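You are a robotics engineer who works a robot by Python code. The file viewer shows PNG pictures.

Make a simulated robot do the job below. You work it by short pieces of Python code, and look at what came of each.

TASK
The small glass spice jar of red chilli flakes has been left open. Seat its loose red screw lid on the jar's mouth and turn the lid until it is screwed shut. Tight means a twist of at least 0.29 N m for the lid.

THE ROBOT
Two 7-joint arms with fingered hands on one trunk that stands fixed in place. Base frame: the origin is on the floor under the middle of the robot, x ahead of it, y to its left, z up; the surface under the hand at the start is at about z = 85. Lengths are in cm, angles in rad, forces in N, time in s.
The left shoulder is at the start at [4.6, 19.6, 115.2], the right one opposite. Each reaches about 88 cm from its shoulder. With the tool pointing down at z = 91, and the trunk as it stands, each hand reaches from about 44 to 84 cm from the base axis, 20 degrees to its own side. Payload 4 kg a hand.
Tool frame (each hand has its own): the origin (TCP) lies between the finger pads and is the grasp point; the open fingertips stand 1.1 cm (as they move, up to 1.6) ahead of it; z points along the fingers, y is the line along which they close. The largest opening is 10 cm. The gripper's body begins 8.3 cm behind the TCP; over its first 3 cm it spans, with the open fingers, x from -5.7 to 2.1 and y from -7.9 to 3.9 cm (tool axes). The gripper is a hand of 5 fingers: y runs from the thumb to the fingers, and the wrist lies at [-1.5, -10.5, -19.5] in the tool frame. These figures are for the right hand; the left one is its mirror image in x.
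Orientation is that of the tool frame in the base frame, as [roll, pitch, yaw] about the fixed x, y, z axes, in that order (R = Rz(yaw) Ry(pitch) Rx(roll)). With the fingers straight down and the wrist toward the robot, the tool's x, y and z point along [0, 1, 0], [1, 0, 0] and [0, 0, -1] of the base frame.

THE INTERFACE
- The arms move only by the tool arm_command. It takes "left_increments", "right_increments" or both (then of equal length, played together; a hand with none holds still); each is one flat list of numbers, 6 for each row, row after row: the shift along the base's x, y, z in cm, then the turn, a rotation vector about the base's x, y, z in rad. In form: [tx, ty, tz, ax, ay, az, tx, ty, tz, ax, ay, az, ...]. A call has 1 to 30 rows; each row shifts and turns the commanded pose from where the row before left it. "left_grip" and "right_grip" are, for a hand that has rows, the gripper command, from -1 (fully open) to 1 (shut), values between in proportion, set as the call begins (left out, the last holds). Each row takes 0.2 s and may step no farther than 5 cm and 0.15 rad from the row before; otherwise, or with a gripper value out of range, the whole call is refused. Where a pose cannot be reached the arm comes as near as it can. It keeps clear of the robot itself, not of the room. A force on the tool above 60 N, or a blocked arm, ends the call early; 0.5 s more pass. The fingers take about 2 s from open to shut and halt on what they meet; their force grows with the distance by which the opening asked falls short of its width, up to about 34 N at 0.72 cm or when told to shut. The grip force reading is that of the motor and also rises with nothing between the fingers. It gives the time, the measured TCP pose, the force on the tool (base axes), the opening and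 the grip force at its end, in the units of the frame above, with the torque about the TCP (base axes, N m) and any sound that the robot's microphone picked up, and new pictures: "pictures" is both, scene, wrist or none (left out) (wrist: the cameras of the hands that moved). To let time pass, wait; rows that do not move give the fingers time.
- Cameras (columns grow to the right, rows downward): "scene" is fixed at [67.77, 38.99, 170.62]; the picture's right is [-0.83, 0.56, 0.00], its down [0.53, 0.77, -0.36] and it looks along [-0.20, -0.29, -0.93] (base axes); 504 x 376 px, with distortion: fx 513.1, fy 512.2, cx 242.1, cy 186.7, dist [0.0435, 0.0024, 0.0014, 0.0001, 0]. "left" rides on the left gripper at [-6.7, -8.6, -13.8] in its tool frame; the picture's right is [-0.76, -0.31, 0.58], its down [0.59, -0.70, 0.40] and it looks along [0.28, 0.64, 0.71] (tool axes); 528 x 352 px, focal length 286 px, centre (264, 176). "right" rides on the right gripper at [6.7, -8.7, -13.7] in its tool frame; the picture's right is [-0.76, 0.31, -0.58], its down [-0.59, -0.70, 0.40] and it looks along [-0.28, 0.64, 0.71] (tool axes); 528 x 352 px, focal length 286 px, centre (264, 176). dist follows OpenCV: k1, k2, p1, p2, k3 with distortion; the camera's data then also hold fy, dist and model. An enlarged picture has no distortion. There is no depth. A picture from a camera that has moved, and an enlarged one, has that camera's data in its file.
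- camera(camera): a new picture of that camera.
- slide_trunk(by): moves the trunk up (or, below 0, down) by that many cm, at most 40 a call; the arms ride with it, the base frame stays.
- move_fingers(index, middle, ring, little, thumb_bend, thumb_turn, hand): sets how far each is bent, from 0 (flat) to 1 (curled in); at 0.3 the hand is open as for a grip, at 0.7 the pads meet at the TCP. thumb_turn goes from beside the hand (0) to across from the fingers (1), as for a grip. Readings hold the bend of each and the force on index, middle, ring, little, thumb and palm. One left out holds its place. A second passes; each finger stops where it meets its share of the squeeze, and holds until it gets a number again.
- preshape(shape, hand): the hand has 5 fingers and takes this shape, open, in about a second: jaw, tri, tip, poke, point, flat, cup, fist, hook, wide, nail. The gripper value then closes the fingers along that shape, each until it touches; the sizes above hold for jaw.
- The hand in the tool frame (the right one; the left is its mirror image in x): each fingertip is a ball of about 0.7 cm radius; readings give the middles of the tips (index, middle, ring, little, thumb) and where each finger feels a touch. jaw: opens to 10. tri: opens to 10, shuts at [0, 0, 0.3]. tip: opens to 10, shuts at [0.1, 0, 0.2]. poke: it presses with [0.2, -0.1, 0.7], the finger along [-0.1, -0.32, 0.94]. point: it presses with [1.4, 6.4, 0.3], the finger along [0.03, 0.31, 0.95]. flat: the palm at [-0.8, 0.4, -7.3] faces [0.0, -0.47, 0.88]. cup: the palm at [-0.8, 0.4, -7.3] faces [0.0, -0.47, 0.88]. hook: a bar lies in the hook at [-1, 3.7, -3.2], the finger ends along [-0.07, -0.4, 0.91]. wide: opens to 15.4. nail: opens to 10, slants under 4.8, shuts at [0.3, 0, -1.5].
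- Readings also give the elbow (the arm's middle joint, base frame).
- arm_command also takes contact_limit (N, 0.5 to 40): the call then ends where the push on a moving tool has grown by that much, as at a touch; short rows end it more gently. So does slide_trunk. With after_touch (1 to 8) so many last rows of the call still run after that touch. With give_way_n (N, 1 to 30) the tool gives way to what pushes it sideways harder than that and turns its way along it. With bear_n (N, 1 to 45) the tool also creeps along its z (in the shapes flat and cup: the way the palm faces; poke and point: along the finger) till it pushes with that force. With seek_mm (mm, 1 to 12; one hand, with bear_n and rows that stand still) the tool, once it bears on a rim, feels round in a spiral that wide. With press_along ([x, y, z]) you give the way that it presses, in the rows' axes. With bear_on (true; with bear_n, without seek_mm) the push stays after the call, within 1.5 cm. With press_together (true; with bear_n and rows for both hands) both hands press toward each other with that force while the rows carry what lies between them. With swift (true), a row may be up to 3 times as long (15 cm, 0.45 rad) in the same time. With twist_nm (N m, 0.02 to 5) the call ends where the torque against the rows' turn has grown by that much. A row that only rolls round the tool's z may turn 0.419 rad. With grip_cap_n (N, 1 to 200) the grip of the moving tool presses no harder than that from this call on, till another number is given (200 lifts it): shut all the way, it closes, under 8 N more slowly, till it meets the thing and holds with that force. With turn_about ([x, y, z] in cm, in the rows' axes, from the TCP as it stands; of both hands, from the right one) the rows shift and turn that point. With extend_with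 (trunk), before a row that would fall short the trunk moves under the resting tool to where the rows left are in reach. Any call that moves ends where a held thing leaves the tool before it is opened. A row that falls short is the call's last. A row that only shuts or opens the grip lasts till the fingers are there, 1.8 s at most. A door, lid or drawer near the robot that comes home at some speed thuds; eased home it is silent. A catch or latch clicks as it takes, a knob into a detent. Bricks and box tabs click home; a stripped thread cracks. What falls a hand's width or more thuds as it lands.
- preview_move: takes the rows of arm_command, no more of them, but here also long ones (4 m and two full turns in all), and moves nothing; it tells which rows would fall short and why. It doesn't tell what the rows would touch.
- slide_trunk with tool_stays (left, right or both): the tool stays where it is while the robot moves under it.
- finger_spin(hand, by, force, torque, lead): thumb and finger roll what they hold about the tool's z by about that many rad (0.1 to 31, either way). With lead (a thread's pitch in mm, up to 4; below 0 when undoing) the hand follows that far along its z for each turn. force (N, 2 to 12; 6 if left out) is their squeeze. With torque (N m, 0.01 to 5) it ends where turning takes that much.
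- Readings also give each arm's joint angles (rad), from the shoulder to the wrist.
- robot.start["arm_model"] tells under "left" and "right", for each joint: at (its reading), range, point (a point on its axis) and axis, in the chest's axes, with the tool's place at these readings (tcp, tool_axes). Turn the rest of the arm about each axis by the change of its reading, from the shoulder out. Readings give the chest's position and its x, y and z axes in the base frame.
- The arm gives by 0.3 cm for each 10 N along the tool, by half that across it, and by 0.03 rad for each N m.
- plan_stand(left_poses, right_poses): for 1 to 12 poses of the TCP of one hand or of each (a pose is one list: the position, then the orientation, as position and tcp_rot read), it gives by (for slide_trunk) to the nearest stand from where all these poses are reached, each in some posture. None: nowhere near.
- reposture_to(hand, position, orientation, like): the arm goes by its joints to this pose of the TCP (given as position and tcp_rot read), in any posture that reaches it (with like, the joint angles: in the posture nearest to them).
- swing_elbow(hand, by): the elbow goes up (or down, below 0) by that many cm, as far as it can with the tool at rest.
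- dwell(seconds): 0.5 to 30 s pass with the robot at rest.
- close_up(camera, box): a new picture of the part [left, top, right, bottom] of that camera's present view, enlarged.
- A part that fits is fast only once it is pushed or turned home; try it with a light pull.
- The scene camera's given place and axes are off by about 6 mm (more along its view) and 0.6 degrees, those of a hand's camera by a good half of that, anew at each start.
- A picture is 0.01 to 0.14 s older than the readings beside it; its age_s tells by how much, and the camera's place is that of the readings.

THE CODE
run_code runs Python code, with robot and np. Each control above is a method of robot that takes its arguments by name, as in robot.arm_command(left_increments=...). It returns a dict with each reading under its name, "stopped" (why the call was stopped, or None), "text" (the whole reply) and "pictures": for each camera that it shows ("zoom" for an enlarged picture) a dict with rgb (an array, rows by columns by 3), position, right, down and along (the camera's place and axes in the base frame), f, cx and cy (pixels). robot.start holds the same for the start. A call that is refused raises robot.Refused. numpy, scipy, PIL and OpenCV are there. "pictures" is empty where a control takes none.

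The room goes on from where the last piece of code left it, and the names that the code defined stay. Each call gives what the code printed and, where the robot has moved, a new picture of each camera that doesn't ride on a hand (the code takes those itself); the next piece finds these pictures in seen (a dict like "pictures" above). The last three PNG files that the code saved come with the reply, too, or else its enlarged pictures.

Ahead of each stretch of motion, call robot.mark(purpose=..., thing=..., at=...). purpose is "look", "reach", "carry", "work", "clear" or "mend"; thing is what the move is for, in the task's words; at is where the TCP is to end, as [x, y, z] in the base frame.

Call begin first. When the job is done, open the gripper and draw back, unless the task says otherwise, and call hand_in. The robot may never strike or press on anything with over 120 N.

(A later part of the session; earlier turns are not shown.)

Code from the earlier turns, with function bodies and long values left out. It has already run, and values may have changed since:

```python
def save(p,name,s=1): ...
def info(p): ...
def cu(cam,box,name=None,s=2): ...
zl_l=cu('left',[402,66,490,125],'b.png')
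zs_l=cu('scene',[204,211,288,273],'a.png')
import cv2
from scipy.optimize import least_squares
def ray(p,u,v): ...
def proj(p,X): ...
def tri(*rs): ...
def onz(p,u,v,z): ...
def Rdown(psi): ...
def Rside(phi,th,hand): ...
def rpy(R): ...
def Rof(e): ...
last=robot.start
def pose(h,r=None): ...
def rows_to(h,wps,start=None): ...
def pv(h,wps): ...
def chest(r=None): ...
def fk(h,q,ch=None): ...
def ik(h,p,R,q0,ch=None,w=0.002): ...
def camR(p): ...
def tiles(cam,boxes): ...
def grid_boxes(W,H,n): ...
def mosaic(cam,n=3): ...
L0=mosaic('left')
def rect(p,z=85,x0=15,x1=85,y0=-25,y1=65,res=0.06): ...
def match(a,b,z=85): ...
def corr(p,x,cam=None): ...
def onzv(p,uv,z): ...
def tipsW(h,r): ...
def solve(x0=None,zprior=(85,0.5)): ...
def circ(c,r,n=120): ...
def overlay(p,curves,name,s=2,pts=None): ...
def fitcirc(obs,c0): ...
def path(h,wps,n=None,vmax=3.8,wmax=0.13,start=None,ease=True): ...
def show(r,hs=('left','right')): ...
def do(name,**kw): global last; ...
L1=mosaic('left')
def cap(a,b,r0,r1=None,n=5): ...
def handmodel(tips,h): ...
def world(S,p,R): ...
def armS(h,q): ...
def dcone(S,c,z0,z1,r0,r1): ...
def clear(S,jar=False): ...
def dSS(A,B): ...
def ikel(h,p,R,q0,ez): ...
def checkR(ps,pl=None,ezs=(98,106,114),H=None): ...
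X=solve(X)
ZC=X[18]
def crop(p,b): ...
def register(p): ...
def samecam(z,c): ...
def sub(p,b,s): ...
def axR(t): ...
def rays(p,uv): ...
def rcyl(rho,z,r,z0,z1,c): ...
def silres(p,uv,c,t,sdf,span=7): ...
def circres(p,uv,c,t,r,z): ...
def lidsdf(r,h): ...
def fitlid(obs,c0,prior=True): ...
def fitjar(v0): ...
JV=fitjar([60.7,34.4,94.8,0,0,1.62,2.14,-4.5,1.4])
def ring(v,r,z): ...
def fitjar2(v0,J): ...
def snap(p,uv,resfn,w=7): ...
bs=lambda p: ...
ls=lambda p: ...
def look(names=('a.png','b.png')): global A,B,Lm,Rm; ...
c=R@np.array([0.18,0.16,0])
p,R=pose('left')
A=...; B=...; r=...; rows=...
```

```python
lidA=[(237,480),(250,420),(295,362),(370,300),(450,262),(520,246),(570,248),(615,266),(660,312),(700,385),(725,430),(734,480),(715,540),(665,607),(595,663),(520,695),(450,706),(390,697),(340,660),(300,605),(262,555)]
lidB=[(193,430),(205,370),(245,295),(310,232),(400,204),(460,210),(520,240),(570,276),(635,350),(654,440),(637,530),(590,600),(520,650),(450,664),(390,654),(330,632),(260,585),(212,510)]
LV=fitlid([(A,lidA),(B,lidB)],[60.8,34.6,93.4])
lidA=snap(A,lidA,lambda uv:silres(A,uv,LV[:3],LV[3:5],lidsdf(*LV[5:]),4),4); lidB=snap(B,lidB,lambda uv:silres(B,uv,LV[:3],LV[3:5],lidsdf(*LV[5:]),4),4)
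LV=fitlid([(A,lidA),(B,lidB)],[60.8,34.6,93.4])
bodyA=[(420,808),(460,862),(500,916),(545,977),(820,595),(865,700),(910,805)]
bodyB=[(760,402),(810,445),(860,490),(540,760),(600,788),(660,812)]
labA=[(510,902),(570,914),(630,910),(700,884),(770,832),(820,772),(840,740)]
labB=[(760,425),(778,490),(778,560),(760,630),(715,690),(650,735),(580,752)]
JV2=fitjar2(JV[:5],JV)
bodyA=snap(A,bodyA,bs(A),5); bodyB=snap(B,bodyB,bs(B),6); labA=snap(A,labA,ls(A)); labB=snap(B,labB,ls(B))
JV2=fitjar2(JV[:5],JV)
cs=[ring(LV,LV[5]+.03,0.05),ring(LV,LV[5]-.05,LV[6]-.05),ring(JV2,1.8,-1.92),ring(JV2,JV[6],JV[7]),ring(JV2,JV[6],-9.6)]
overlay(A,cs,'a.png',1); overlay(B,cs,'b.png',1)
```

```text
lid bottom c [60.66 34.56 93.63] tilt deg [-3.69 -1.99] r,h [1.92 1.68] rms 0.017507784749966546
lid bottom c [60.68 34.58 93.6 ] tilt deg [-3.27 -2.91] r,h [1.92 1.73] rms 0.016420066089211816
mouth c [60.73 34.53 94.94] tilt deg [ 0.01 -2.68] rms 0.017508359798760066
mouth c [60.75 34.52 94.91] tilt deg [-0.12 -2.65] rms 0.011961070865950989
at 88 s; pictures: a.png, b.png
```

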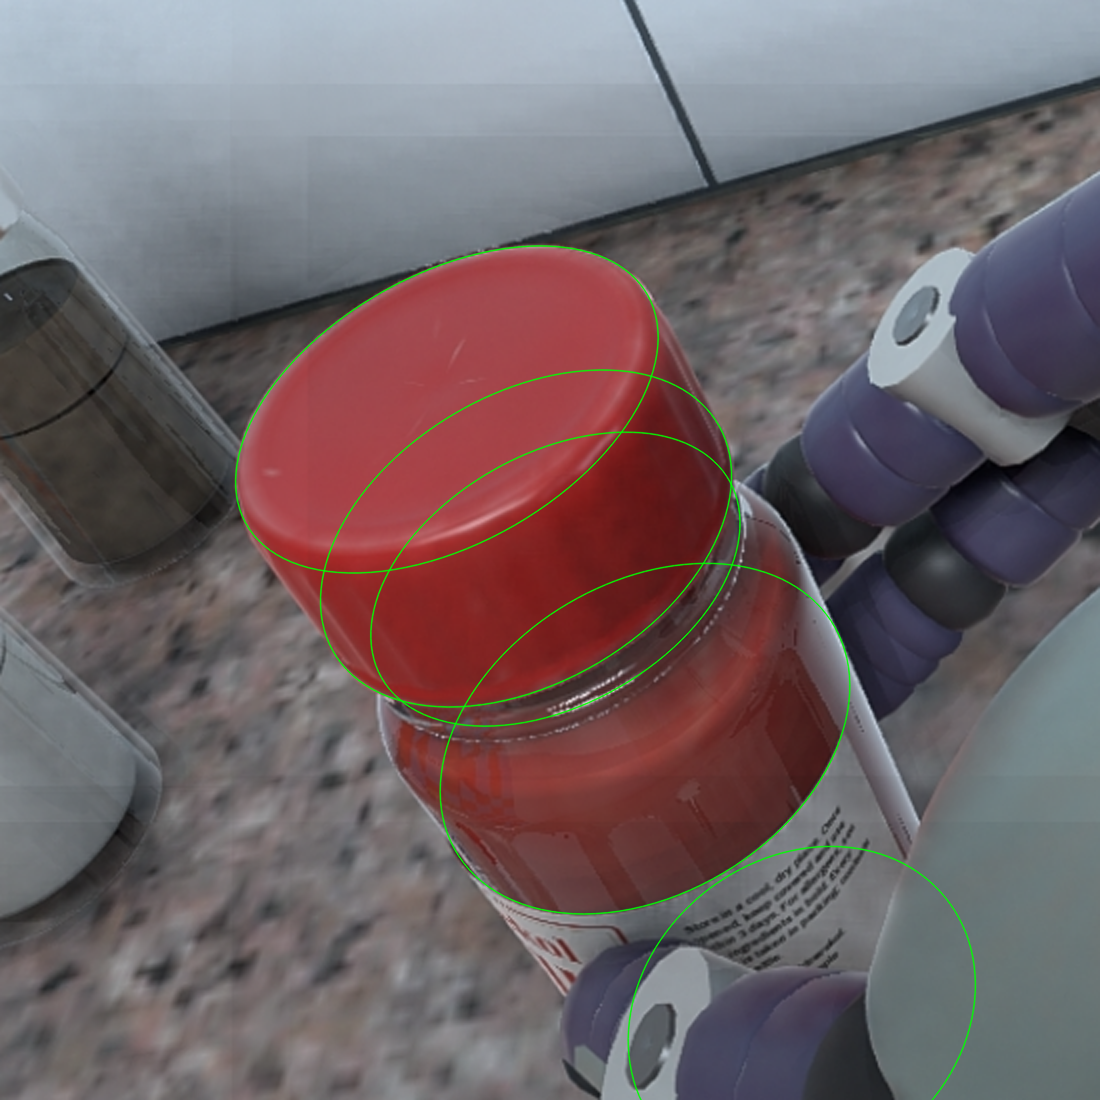

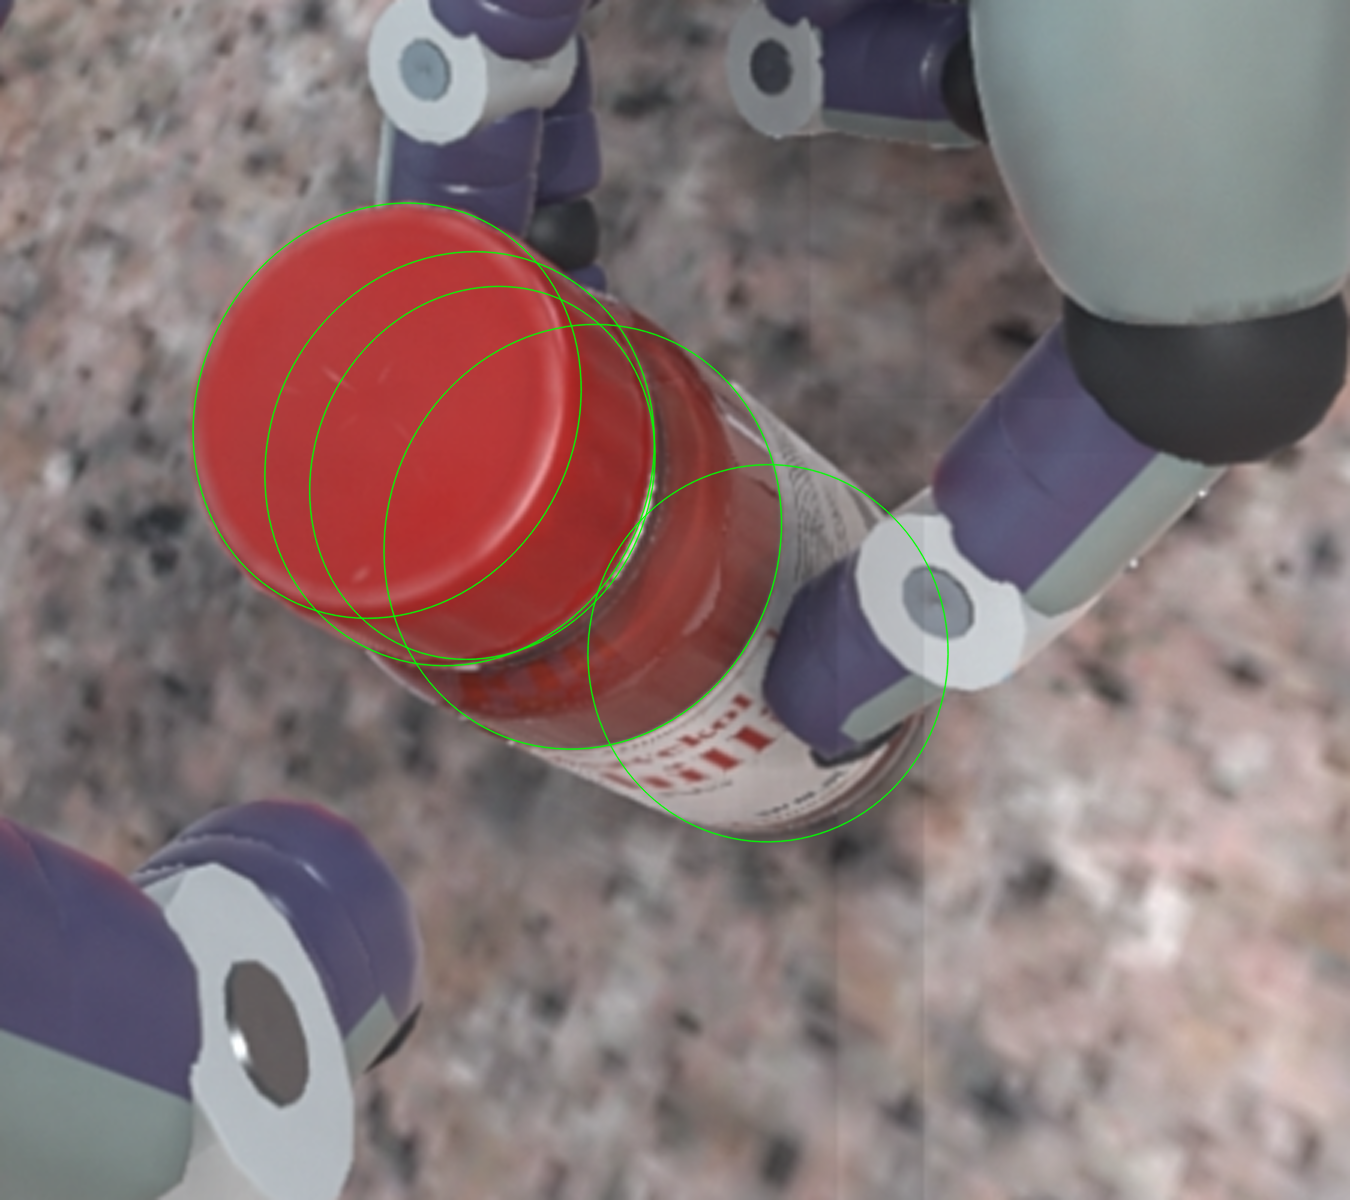

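```python
def redmask(rgb):
    f=rgb.astype(np.float32); return (f[...,0]-np.maximum(f[...,1],f[...,2]))/(f[...,0]+10)
def outline(p,n=40,thr=0.33):
    m=(cv2.GaussianBlur(redmask(p['rgb']),(0,0),1.2)>thr).astype(np.uint8); m=cv2.morphologyEx(m,cv2.MORPH_CLOSE,np.ones((9,9)))
    c=max(cv2.findContours(m,cv2.RETR_EXTERNAL,cv2.CHAIN_APPROX_NONE)[0],key=cv2.contourArea)[:,0]
    return c[np.linspace(0,len(c)-1,n).astype(int)].astype(float)
L0c=register(L0); L1c=register(L1)
F=[sub(samecam(zl_l,L0c),[140,60,400,290],2),sub(L1c,[790,630,1020,860],3),sub(corr(zs_l,X,'scene'),[150,90,350,290],2)]
FO=[outline(p) for p in F]
def lsdf(r,h,c,tap): return lambda rho,z: np.minimum(rcyl(rho+tap*np.clip(z,0,2),z,r,0,h,c),rcyl(rho,z,r+0.03,0,0.16,0.06))
f=lambda v:np.concatenate([silres(p,uv,v[:3],[0,0],lsdf(*v[3:]),4) for p,uv in zip(F,FO)]+[[(v[2]-ZC)*.5]])
s=least_squares(f,[56,21.8,ZC,1.92,1.68,0.18,0.0],loss='soft_l1',f_scale=0.02); print('shape',s.x,s.fun.std()); SH=s.x[3:]
f=lambda v:np.concatenate([silres(p,uv,v[:3],v[3:5],lidsdf(v[5],v[6]),4) for p,uv in zip(F[:2],FO[:2])])
s=least_squares(f,[56,21.8,ZC,0,0,1.92,1.68]); print('old model on flat lid',s.x[:3],np.degrees(s.x[3:5]),s.x[5:])
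f=lambda v:np.concatenate([silres(p,uv,v[:3],v[3:5],lsdf(*SH),4) for p,uv in [(A,lidA),(B,lidB)]])
s=least_squares(f,LV[:5]); print('now, calibrated shape',s.x[:3],np.degrees(s.x[3:5]),s.fun.std())
f=lambda v:np.concatenate([silres(p,uv,v[:3],v[3:5],lsdf(*v[5:]),4) for p,uv in [(A,lidA),(B,lidB)]])
s=least_squares(f,np.r_[LV[:5],SH]); print('now, free shape',s.x[:3],np.degrees(s.x[3:5]),s.x[5:],s.fun.std())
print('speck',tri(ray(A,271,472),ray(B,361,573)),'scratch',tri(ray(A,464,339),ray(B,323,367)))
print('flat: speck',tri(ray(samecam(zl_l,L0c),397/2,283/2),ray(corr(zs_l,X,'scene'),441/2,456/2)),'scratch',tri(ray(samecam(zl_l,L0c),570/2,285/2),ray(corr(zs_l,X,'scene'),485/2,330/2)))
```

```text
matches 2882 2837 mean shift [1.62 1.51 0.  ] range [27.26  7.54 85.  ] [77.78 51.4  85.  ]
reg [ 0.03  0.22 -0.09] [0.02 0.21 0.1 ] rms px 0.26541322494697933
matches 1150 1143 mean shift [2.11 1.22 0.  ] range [44.13  4.18 85.  ] [77.78 31.68 85.  ]
reg [-0.01  0.14 -0.05] [ 0.1  -0.01  0.05] rms px 0.44553212737661596
shape [55.9  21.79 84.84  1.91  2.1   0.62  0.  ] 0.023719088566913057
old model on flat lid [55.9  21.78 84.85] [-0.76  0.31] [1.91 1.77]
now, calibrated shape [60.64 34.57 93.52] [ 0.41 -1.62] 0.02077785389942667
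now, free shape [60.66 34.57 93.54] [-1.11 -2.  ] [ 1.91  1.94  0.45 -0.01] 0.015128114878659994
speck (array([59.97, 35.88, 95.39]), [np.float64(0.00325349677870441), np.float64(0.0032534967786910602)]) scratch (array([61.23, 34.42, 95.33]), [np.float64(0.003550819912574656), np.float64(0.003550819912574033)])
flat: speck (array([57.29, 22.4 , 86.67]), [np.float64(0.0234652554232554), np.float64(0.023465255423266673)]) scratch (array([55.75, 21.24, 86.65]), [np.float64(0.012973579945615613), np.float64(0.01297357994560867)])
at 88 s; pictures: none, as the robot has not moved
```

```python
rr3,pr3=path('right',[([58.7,29.6,93.6],Rside(74,32,'right')),([55.4,26,101.5],Rside(73,36,'right'))],vmax=3.0)
pL,RL=pose('left')
rl3,pl3=path('left',[([52,44,110],Rdown(-25))],n=len(pr3))
HL=handmodel(last['left_fingertips'],'left'); checkR(pr3,pl3,ezs=(98,103))
t=robot.preview_move(left_increments=rl3,right_increments=rr3)['text']; print(t)
robot.mark(purpose='clear',thing='glass spice jar',at=[55.4,26,101.5])
r=do('arm_command',right_increments=[0]*6,right_grip=-0.65); print(r['right_grip_width'],r['right_finger forces'],r['right_contact_force'],[l for l in r['text'].split('\n') if 'sound' in l])
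if t.startswith('every') and max(r['right_finger forces'])<0.5 and r['right_grip_width']>6.5:
    r=do('arm_command',left_increments=rl3,right_increments=rr3); show(r)
    S9=mosaic('scene'); save(S9,'a.png'); zs9=cu('scene',[223,290,307,352],'b.png'); R9=mosaic('right'); save(sub(R9,[480,560,880,960],3),'c.png')
```

```text
0 [60.45 33.31 90.23] {'counter': 2.9, 'kettle': 9.2, 'bowl': 3.6, 'dish': 15.2, 'jar': 2.4} | e98 k4.6 b4.0 | e103 k2.9 b4.0 L7.2 Ljar5.6
1 [59.84 31.9  91.34] {'counter': 4.0, 'kettle': 8.4, 'bowl': 4.6, 'dish': 14.7, 'jar': 2.7} | e98 k4.1 b5.0 | e103 k2.6 b5.0 L9.0 Ljar6.7
2 [59.02 30.18 92.94] {'counter': 5.6, 'kettle': 7.1, 'bowl': 6.1, 'dish': 14.5, 'jar': 3.5} | e98 k3.9 b6.5 | e103 k2.7 b6.5 L11.6 Ljar8.1
3 [58.17 28.77 94.76] {'counter': 7.5, 'kettle': 6.1, 'bowl': 7.8, 'dish': 14.9, 'jar': 4.4} | e98 k4.0 b8.3 | e103 k3.4 b8.3 L12.7 Ljar9.7
4 [57.29 27.69 96.8 ] {'counter': 9.7, 'kettle': 5.5, 'bowl': 9.5, 'dish': 16.0, 'jar': 5.6} | e98 k4.6 b10.5 | e103 k4.3 b10.5 L13.6 Ljar11.5
5 [56.4  26.82 99.  ] {'counter': 12.0, 'kettle': 5.1, 'bowl': 10.4, 'dish': 17.5, 'jar': 7.2} | e98 k5.5 b12.5 | e103 k5.5 b12.7 L14.7 Ljar13.5
6 [ 55.72  26.26 100.7 ] {'counter': 13.8, 'kettle': 5.0, 'bowl': 10.8, 'dish': 18.9, 'jar': 8.4} | e98 k6.2 b14.0 | e103 k6.4 b14.5 L15.6 Ljar15.0
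7 [ 55.4  26.  101.5] {'counter': 14.6, 'kettle': 5.0, 'bowl': 11.1, 'dish': 19.6, 'jar': 9.1} | e98 k6.5 b14.6 | e103 k6.8 b15.4 L16.0 Ljar15.7
every row is in reach
left fingertips at the last pose, as now bent (base frame): [[55.5, 42.5, 109.7], [51.3, 45.4, 113.4], [51.6, 46.9, 114.2], [52.0, 47.8, 115.0], [48.5, 45.7, 109.8]]
right fingertips at the last pose, as now bent (base frame): [[57.9, 26.3, 101.9], [57.5, 25.3, 100.6], [51.9, 21.1, 102.7], [51.7, 19.9, 102.5], [53.0, 27.1, 101.2]]
8.24 [0.0, 0.0, 0.0, 0.0, 0.0, 0.1] [-0.7, 0.3, 0.2] []
t 93.2 stopped None
  left_position [52.01, 44.1, 110.0]
  left_tcp_rot [3.14, 0.007, 1.137]
  left_contact_force [0.0, 0.3, -0.1]
  left_moment [-0.02, 0.0, 0.01]
  left_grip_width 6.5
  left_grasp_force 0.1
  left_shape tip
  left_bend [0.44, 0.91, 0.94, 0.96, 0.43, 1.0]
  left_finger forces [0.0, 0.0, 0.1, 0.0, 0.0, 0.0]
  left_fingertips [[0.01, 3.75, 0.39], [0.89, -1.17, -3.25], [2.43, -1.64, -4.11], [3.42, -1.56, -4.9], [-0.01, -3.94, 0.26]]
  left_joint angles [-0.396, 1.847, 0.656, 1.56, 2.007, -1.107, -0.305]
  left_elbow [11.89, 52.35, 123.86]
  right_position [55.23, 26.12, 101.41]
  right_tcp_rot [-3.137, -0.948, 1.273]
  right_contact_force [0.1, 0.0, 0.0]
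  right_moment [0.03, 0.03, -0.03]
  right_grip_width 8.24
  right_grasp_force 0.1
  right_shape tri
  right_bend [0.37, 0.37, 0.94, 0.96, 0.37, 0.99]
  right_finger forces [0.0, 0.1, 0.0, 0.1, 0.0, 0.0]
  right_fingertips [[0.86, 4.86, 0.22], [-0.86, 4.82, 0.41], [-2.28, -1.73, -4.11], [-3.32, -1.69, -4.82], [-0.01, -4.85, 0.38]]
  right_joint angles [1.41, 0.049, -1.415, 1.681, 0.368, -1.216, 2.332]
  right_elbow [38.1, -18.52, 107.29]
["left joints allow a turn about the tool's z of: [1.571, -2.967]", "right joints allow a turn about the tool's z of: [1.745, -6.283]", 'chest position: [2.59, -0.0, 115.42]']
at 93 s; pictures: scene, a.png, b.png, c.png
```

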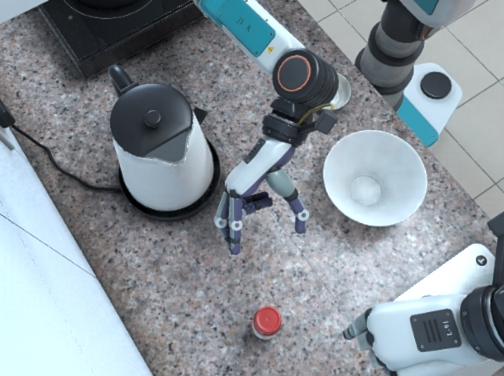

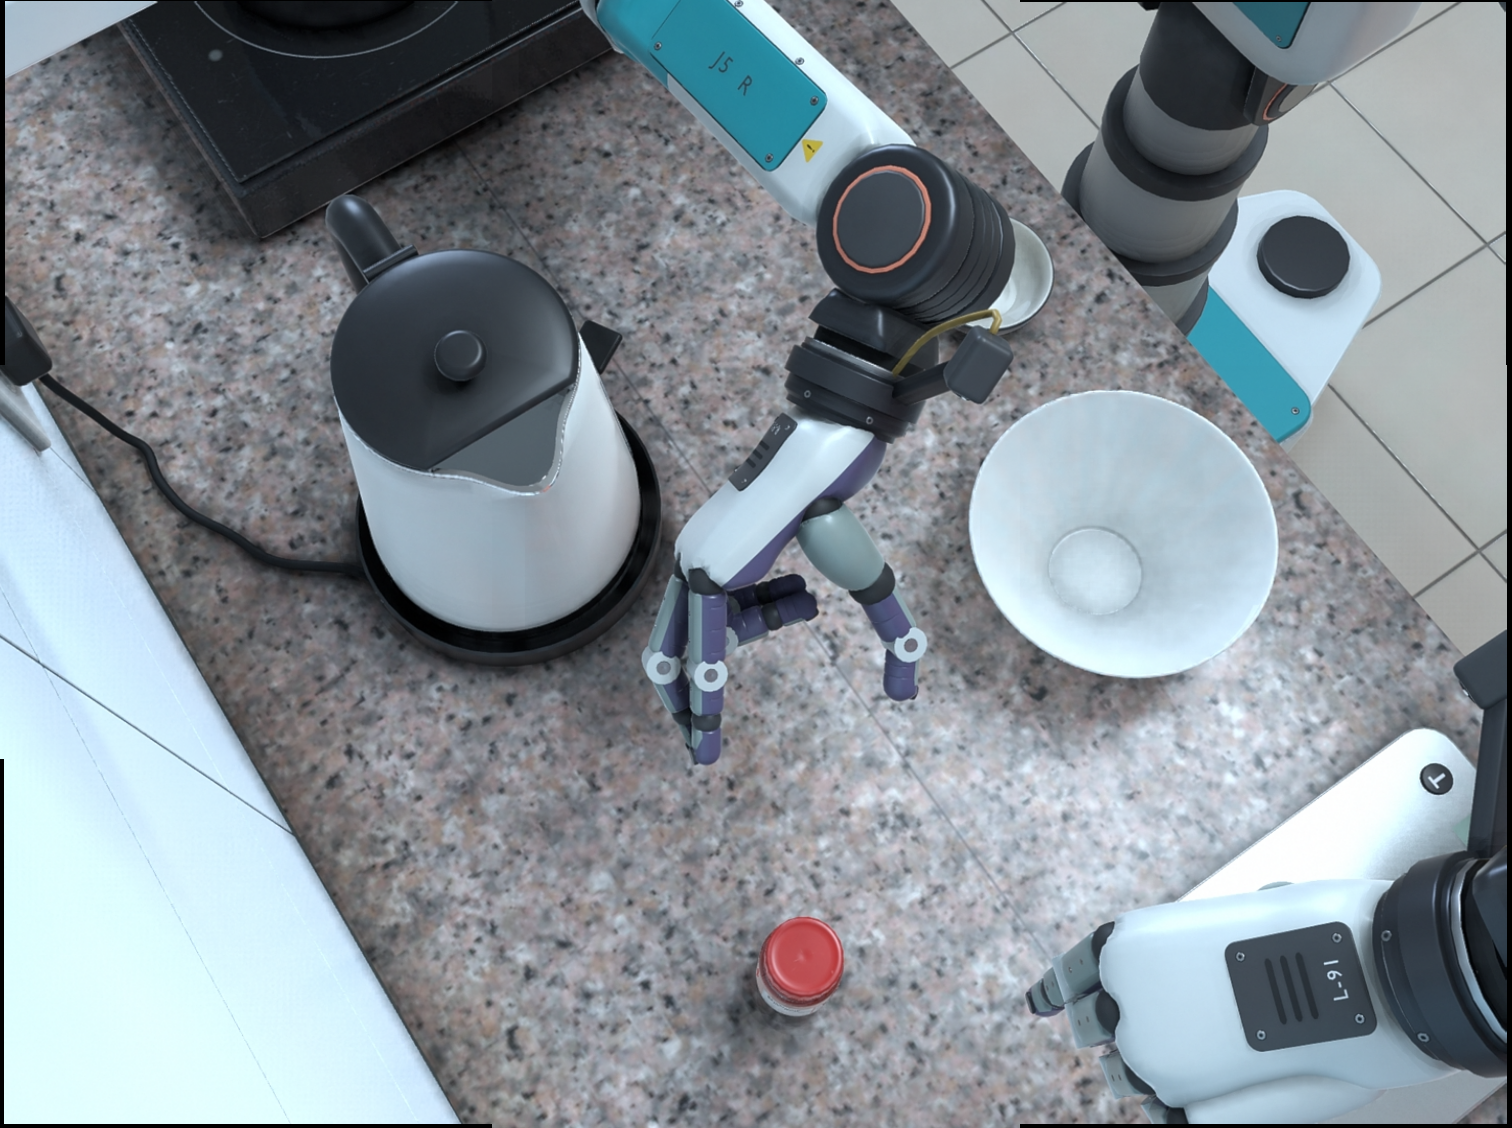

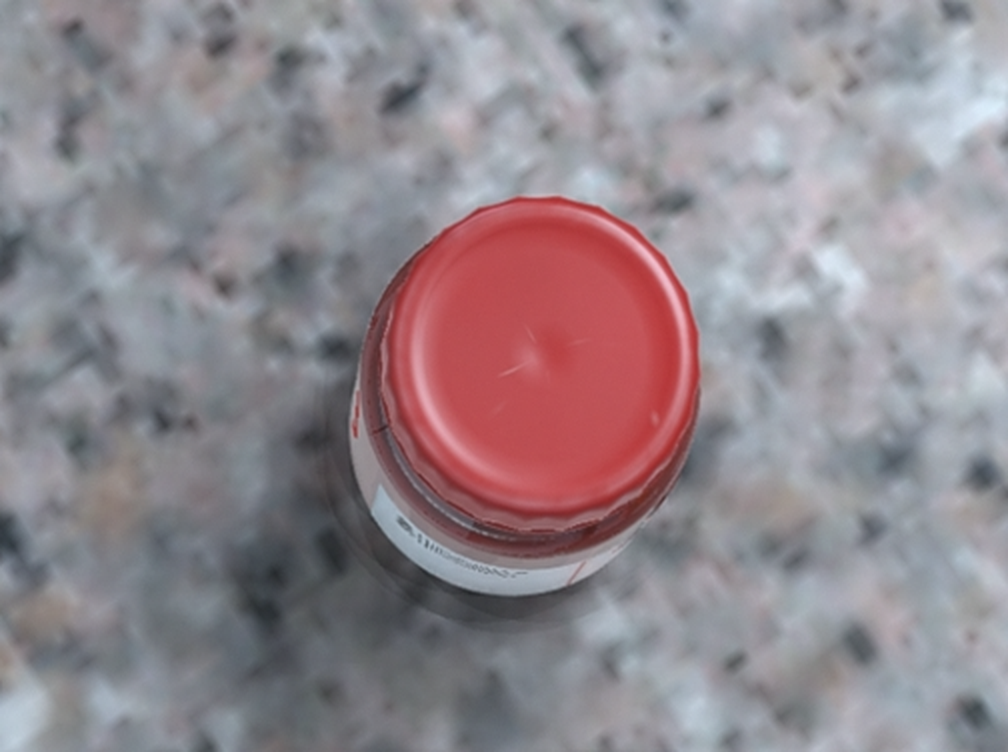

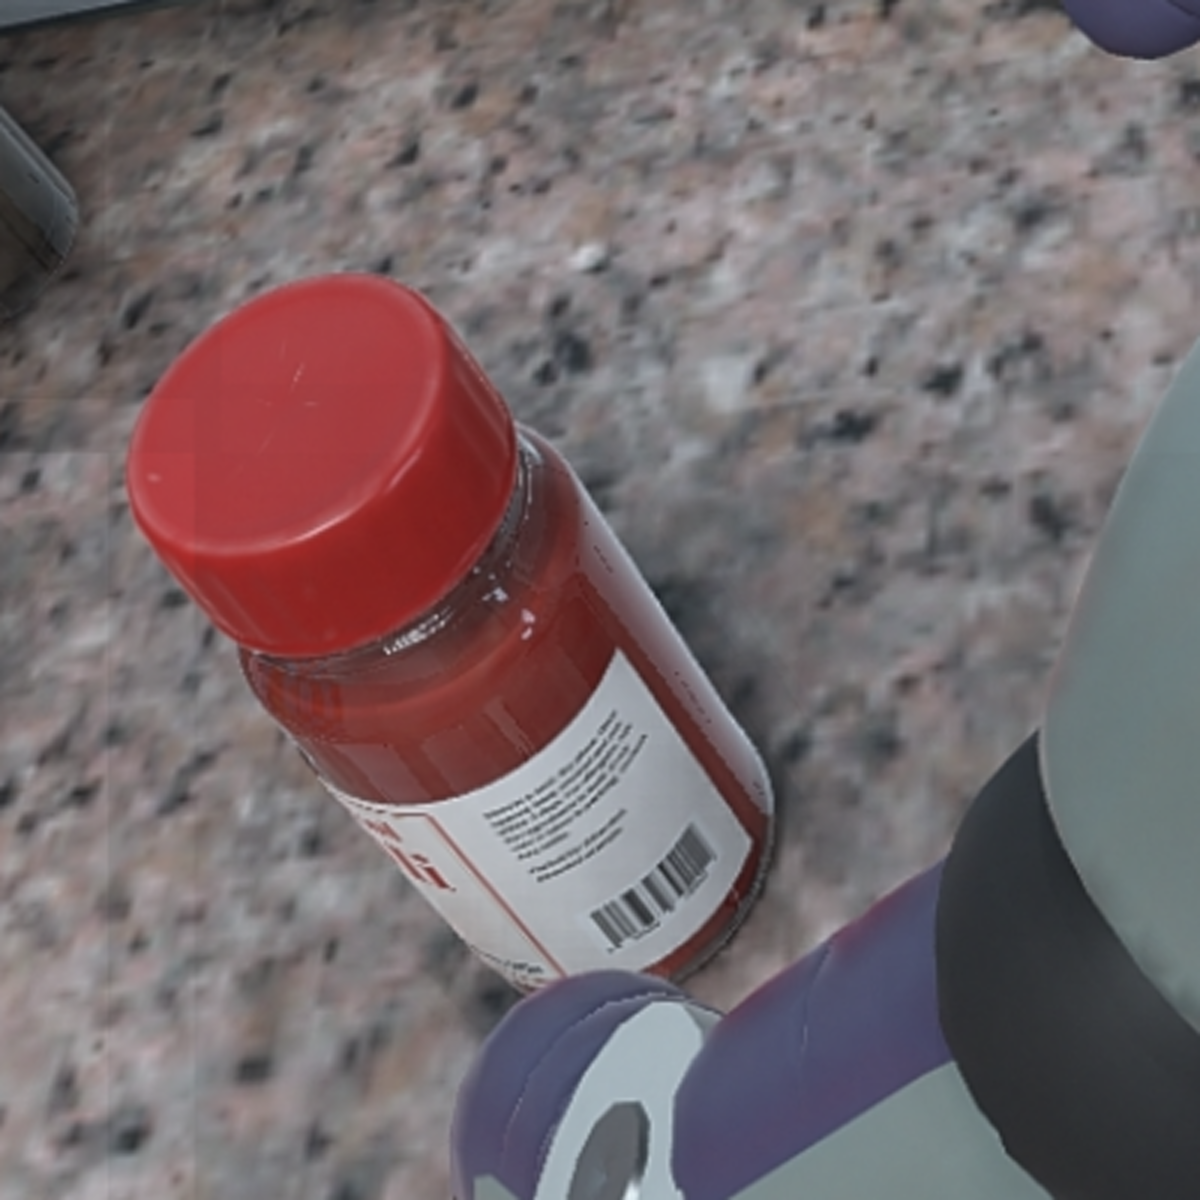

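Request:
hand_in()

```text
Handed in.
```

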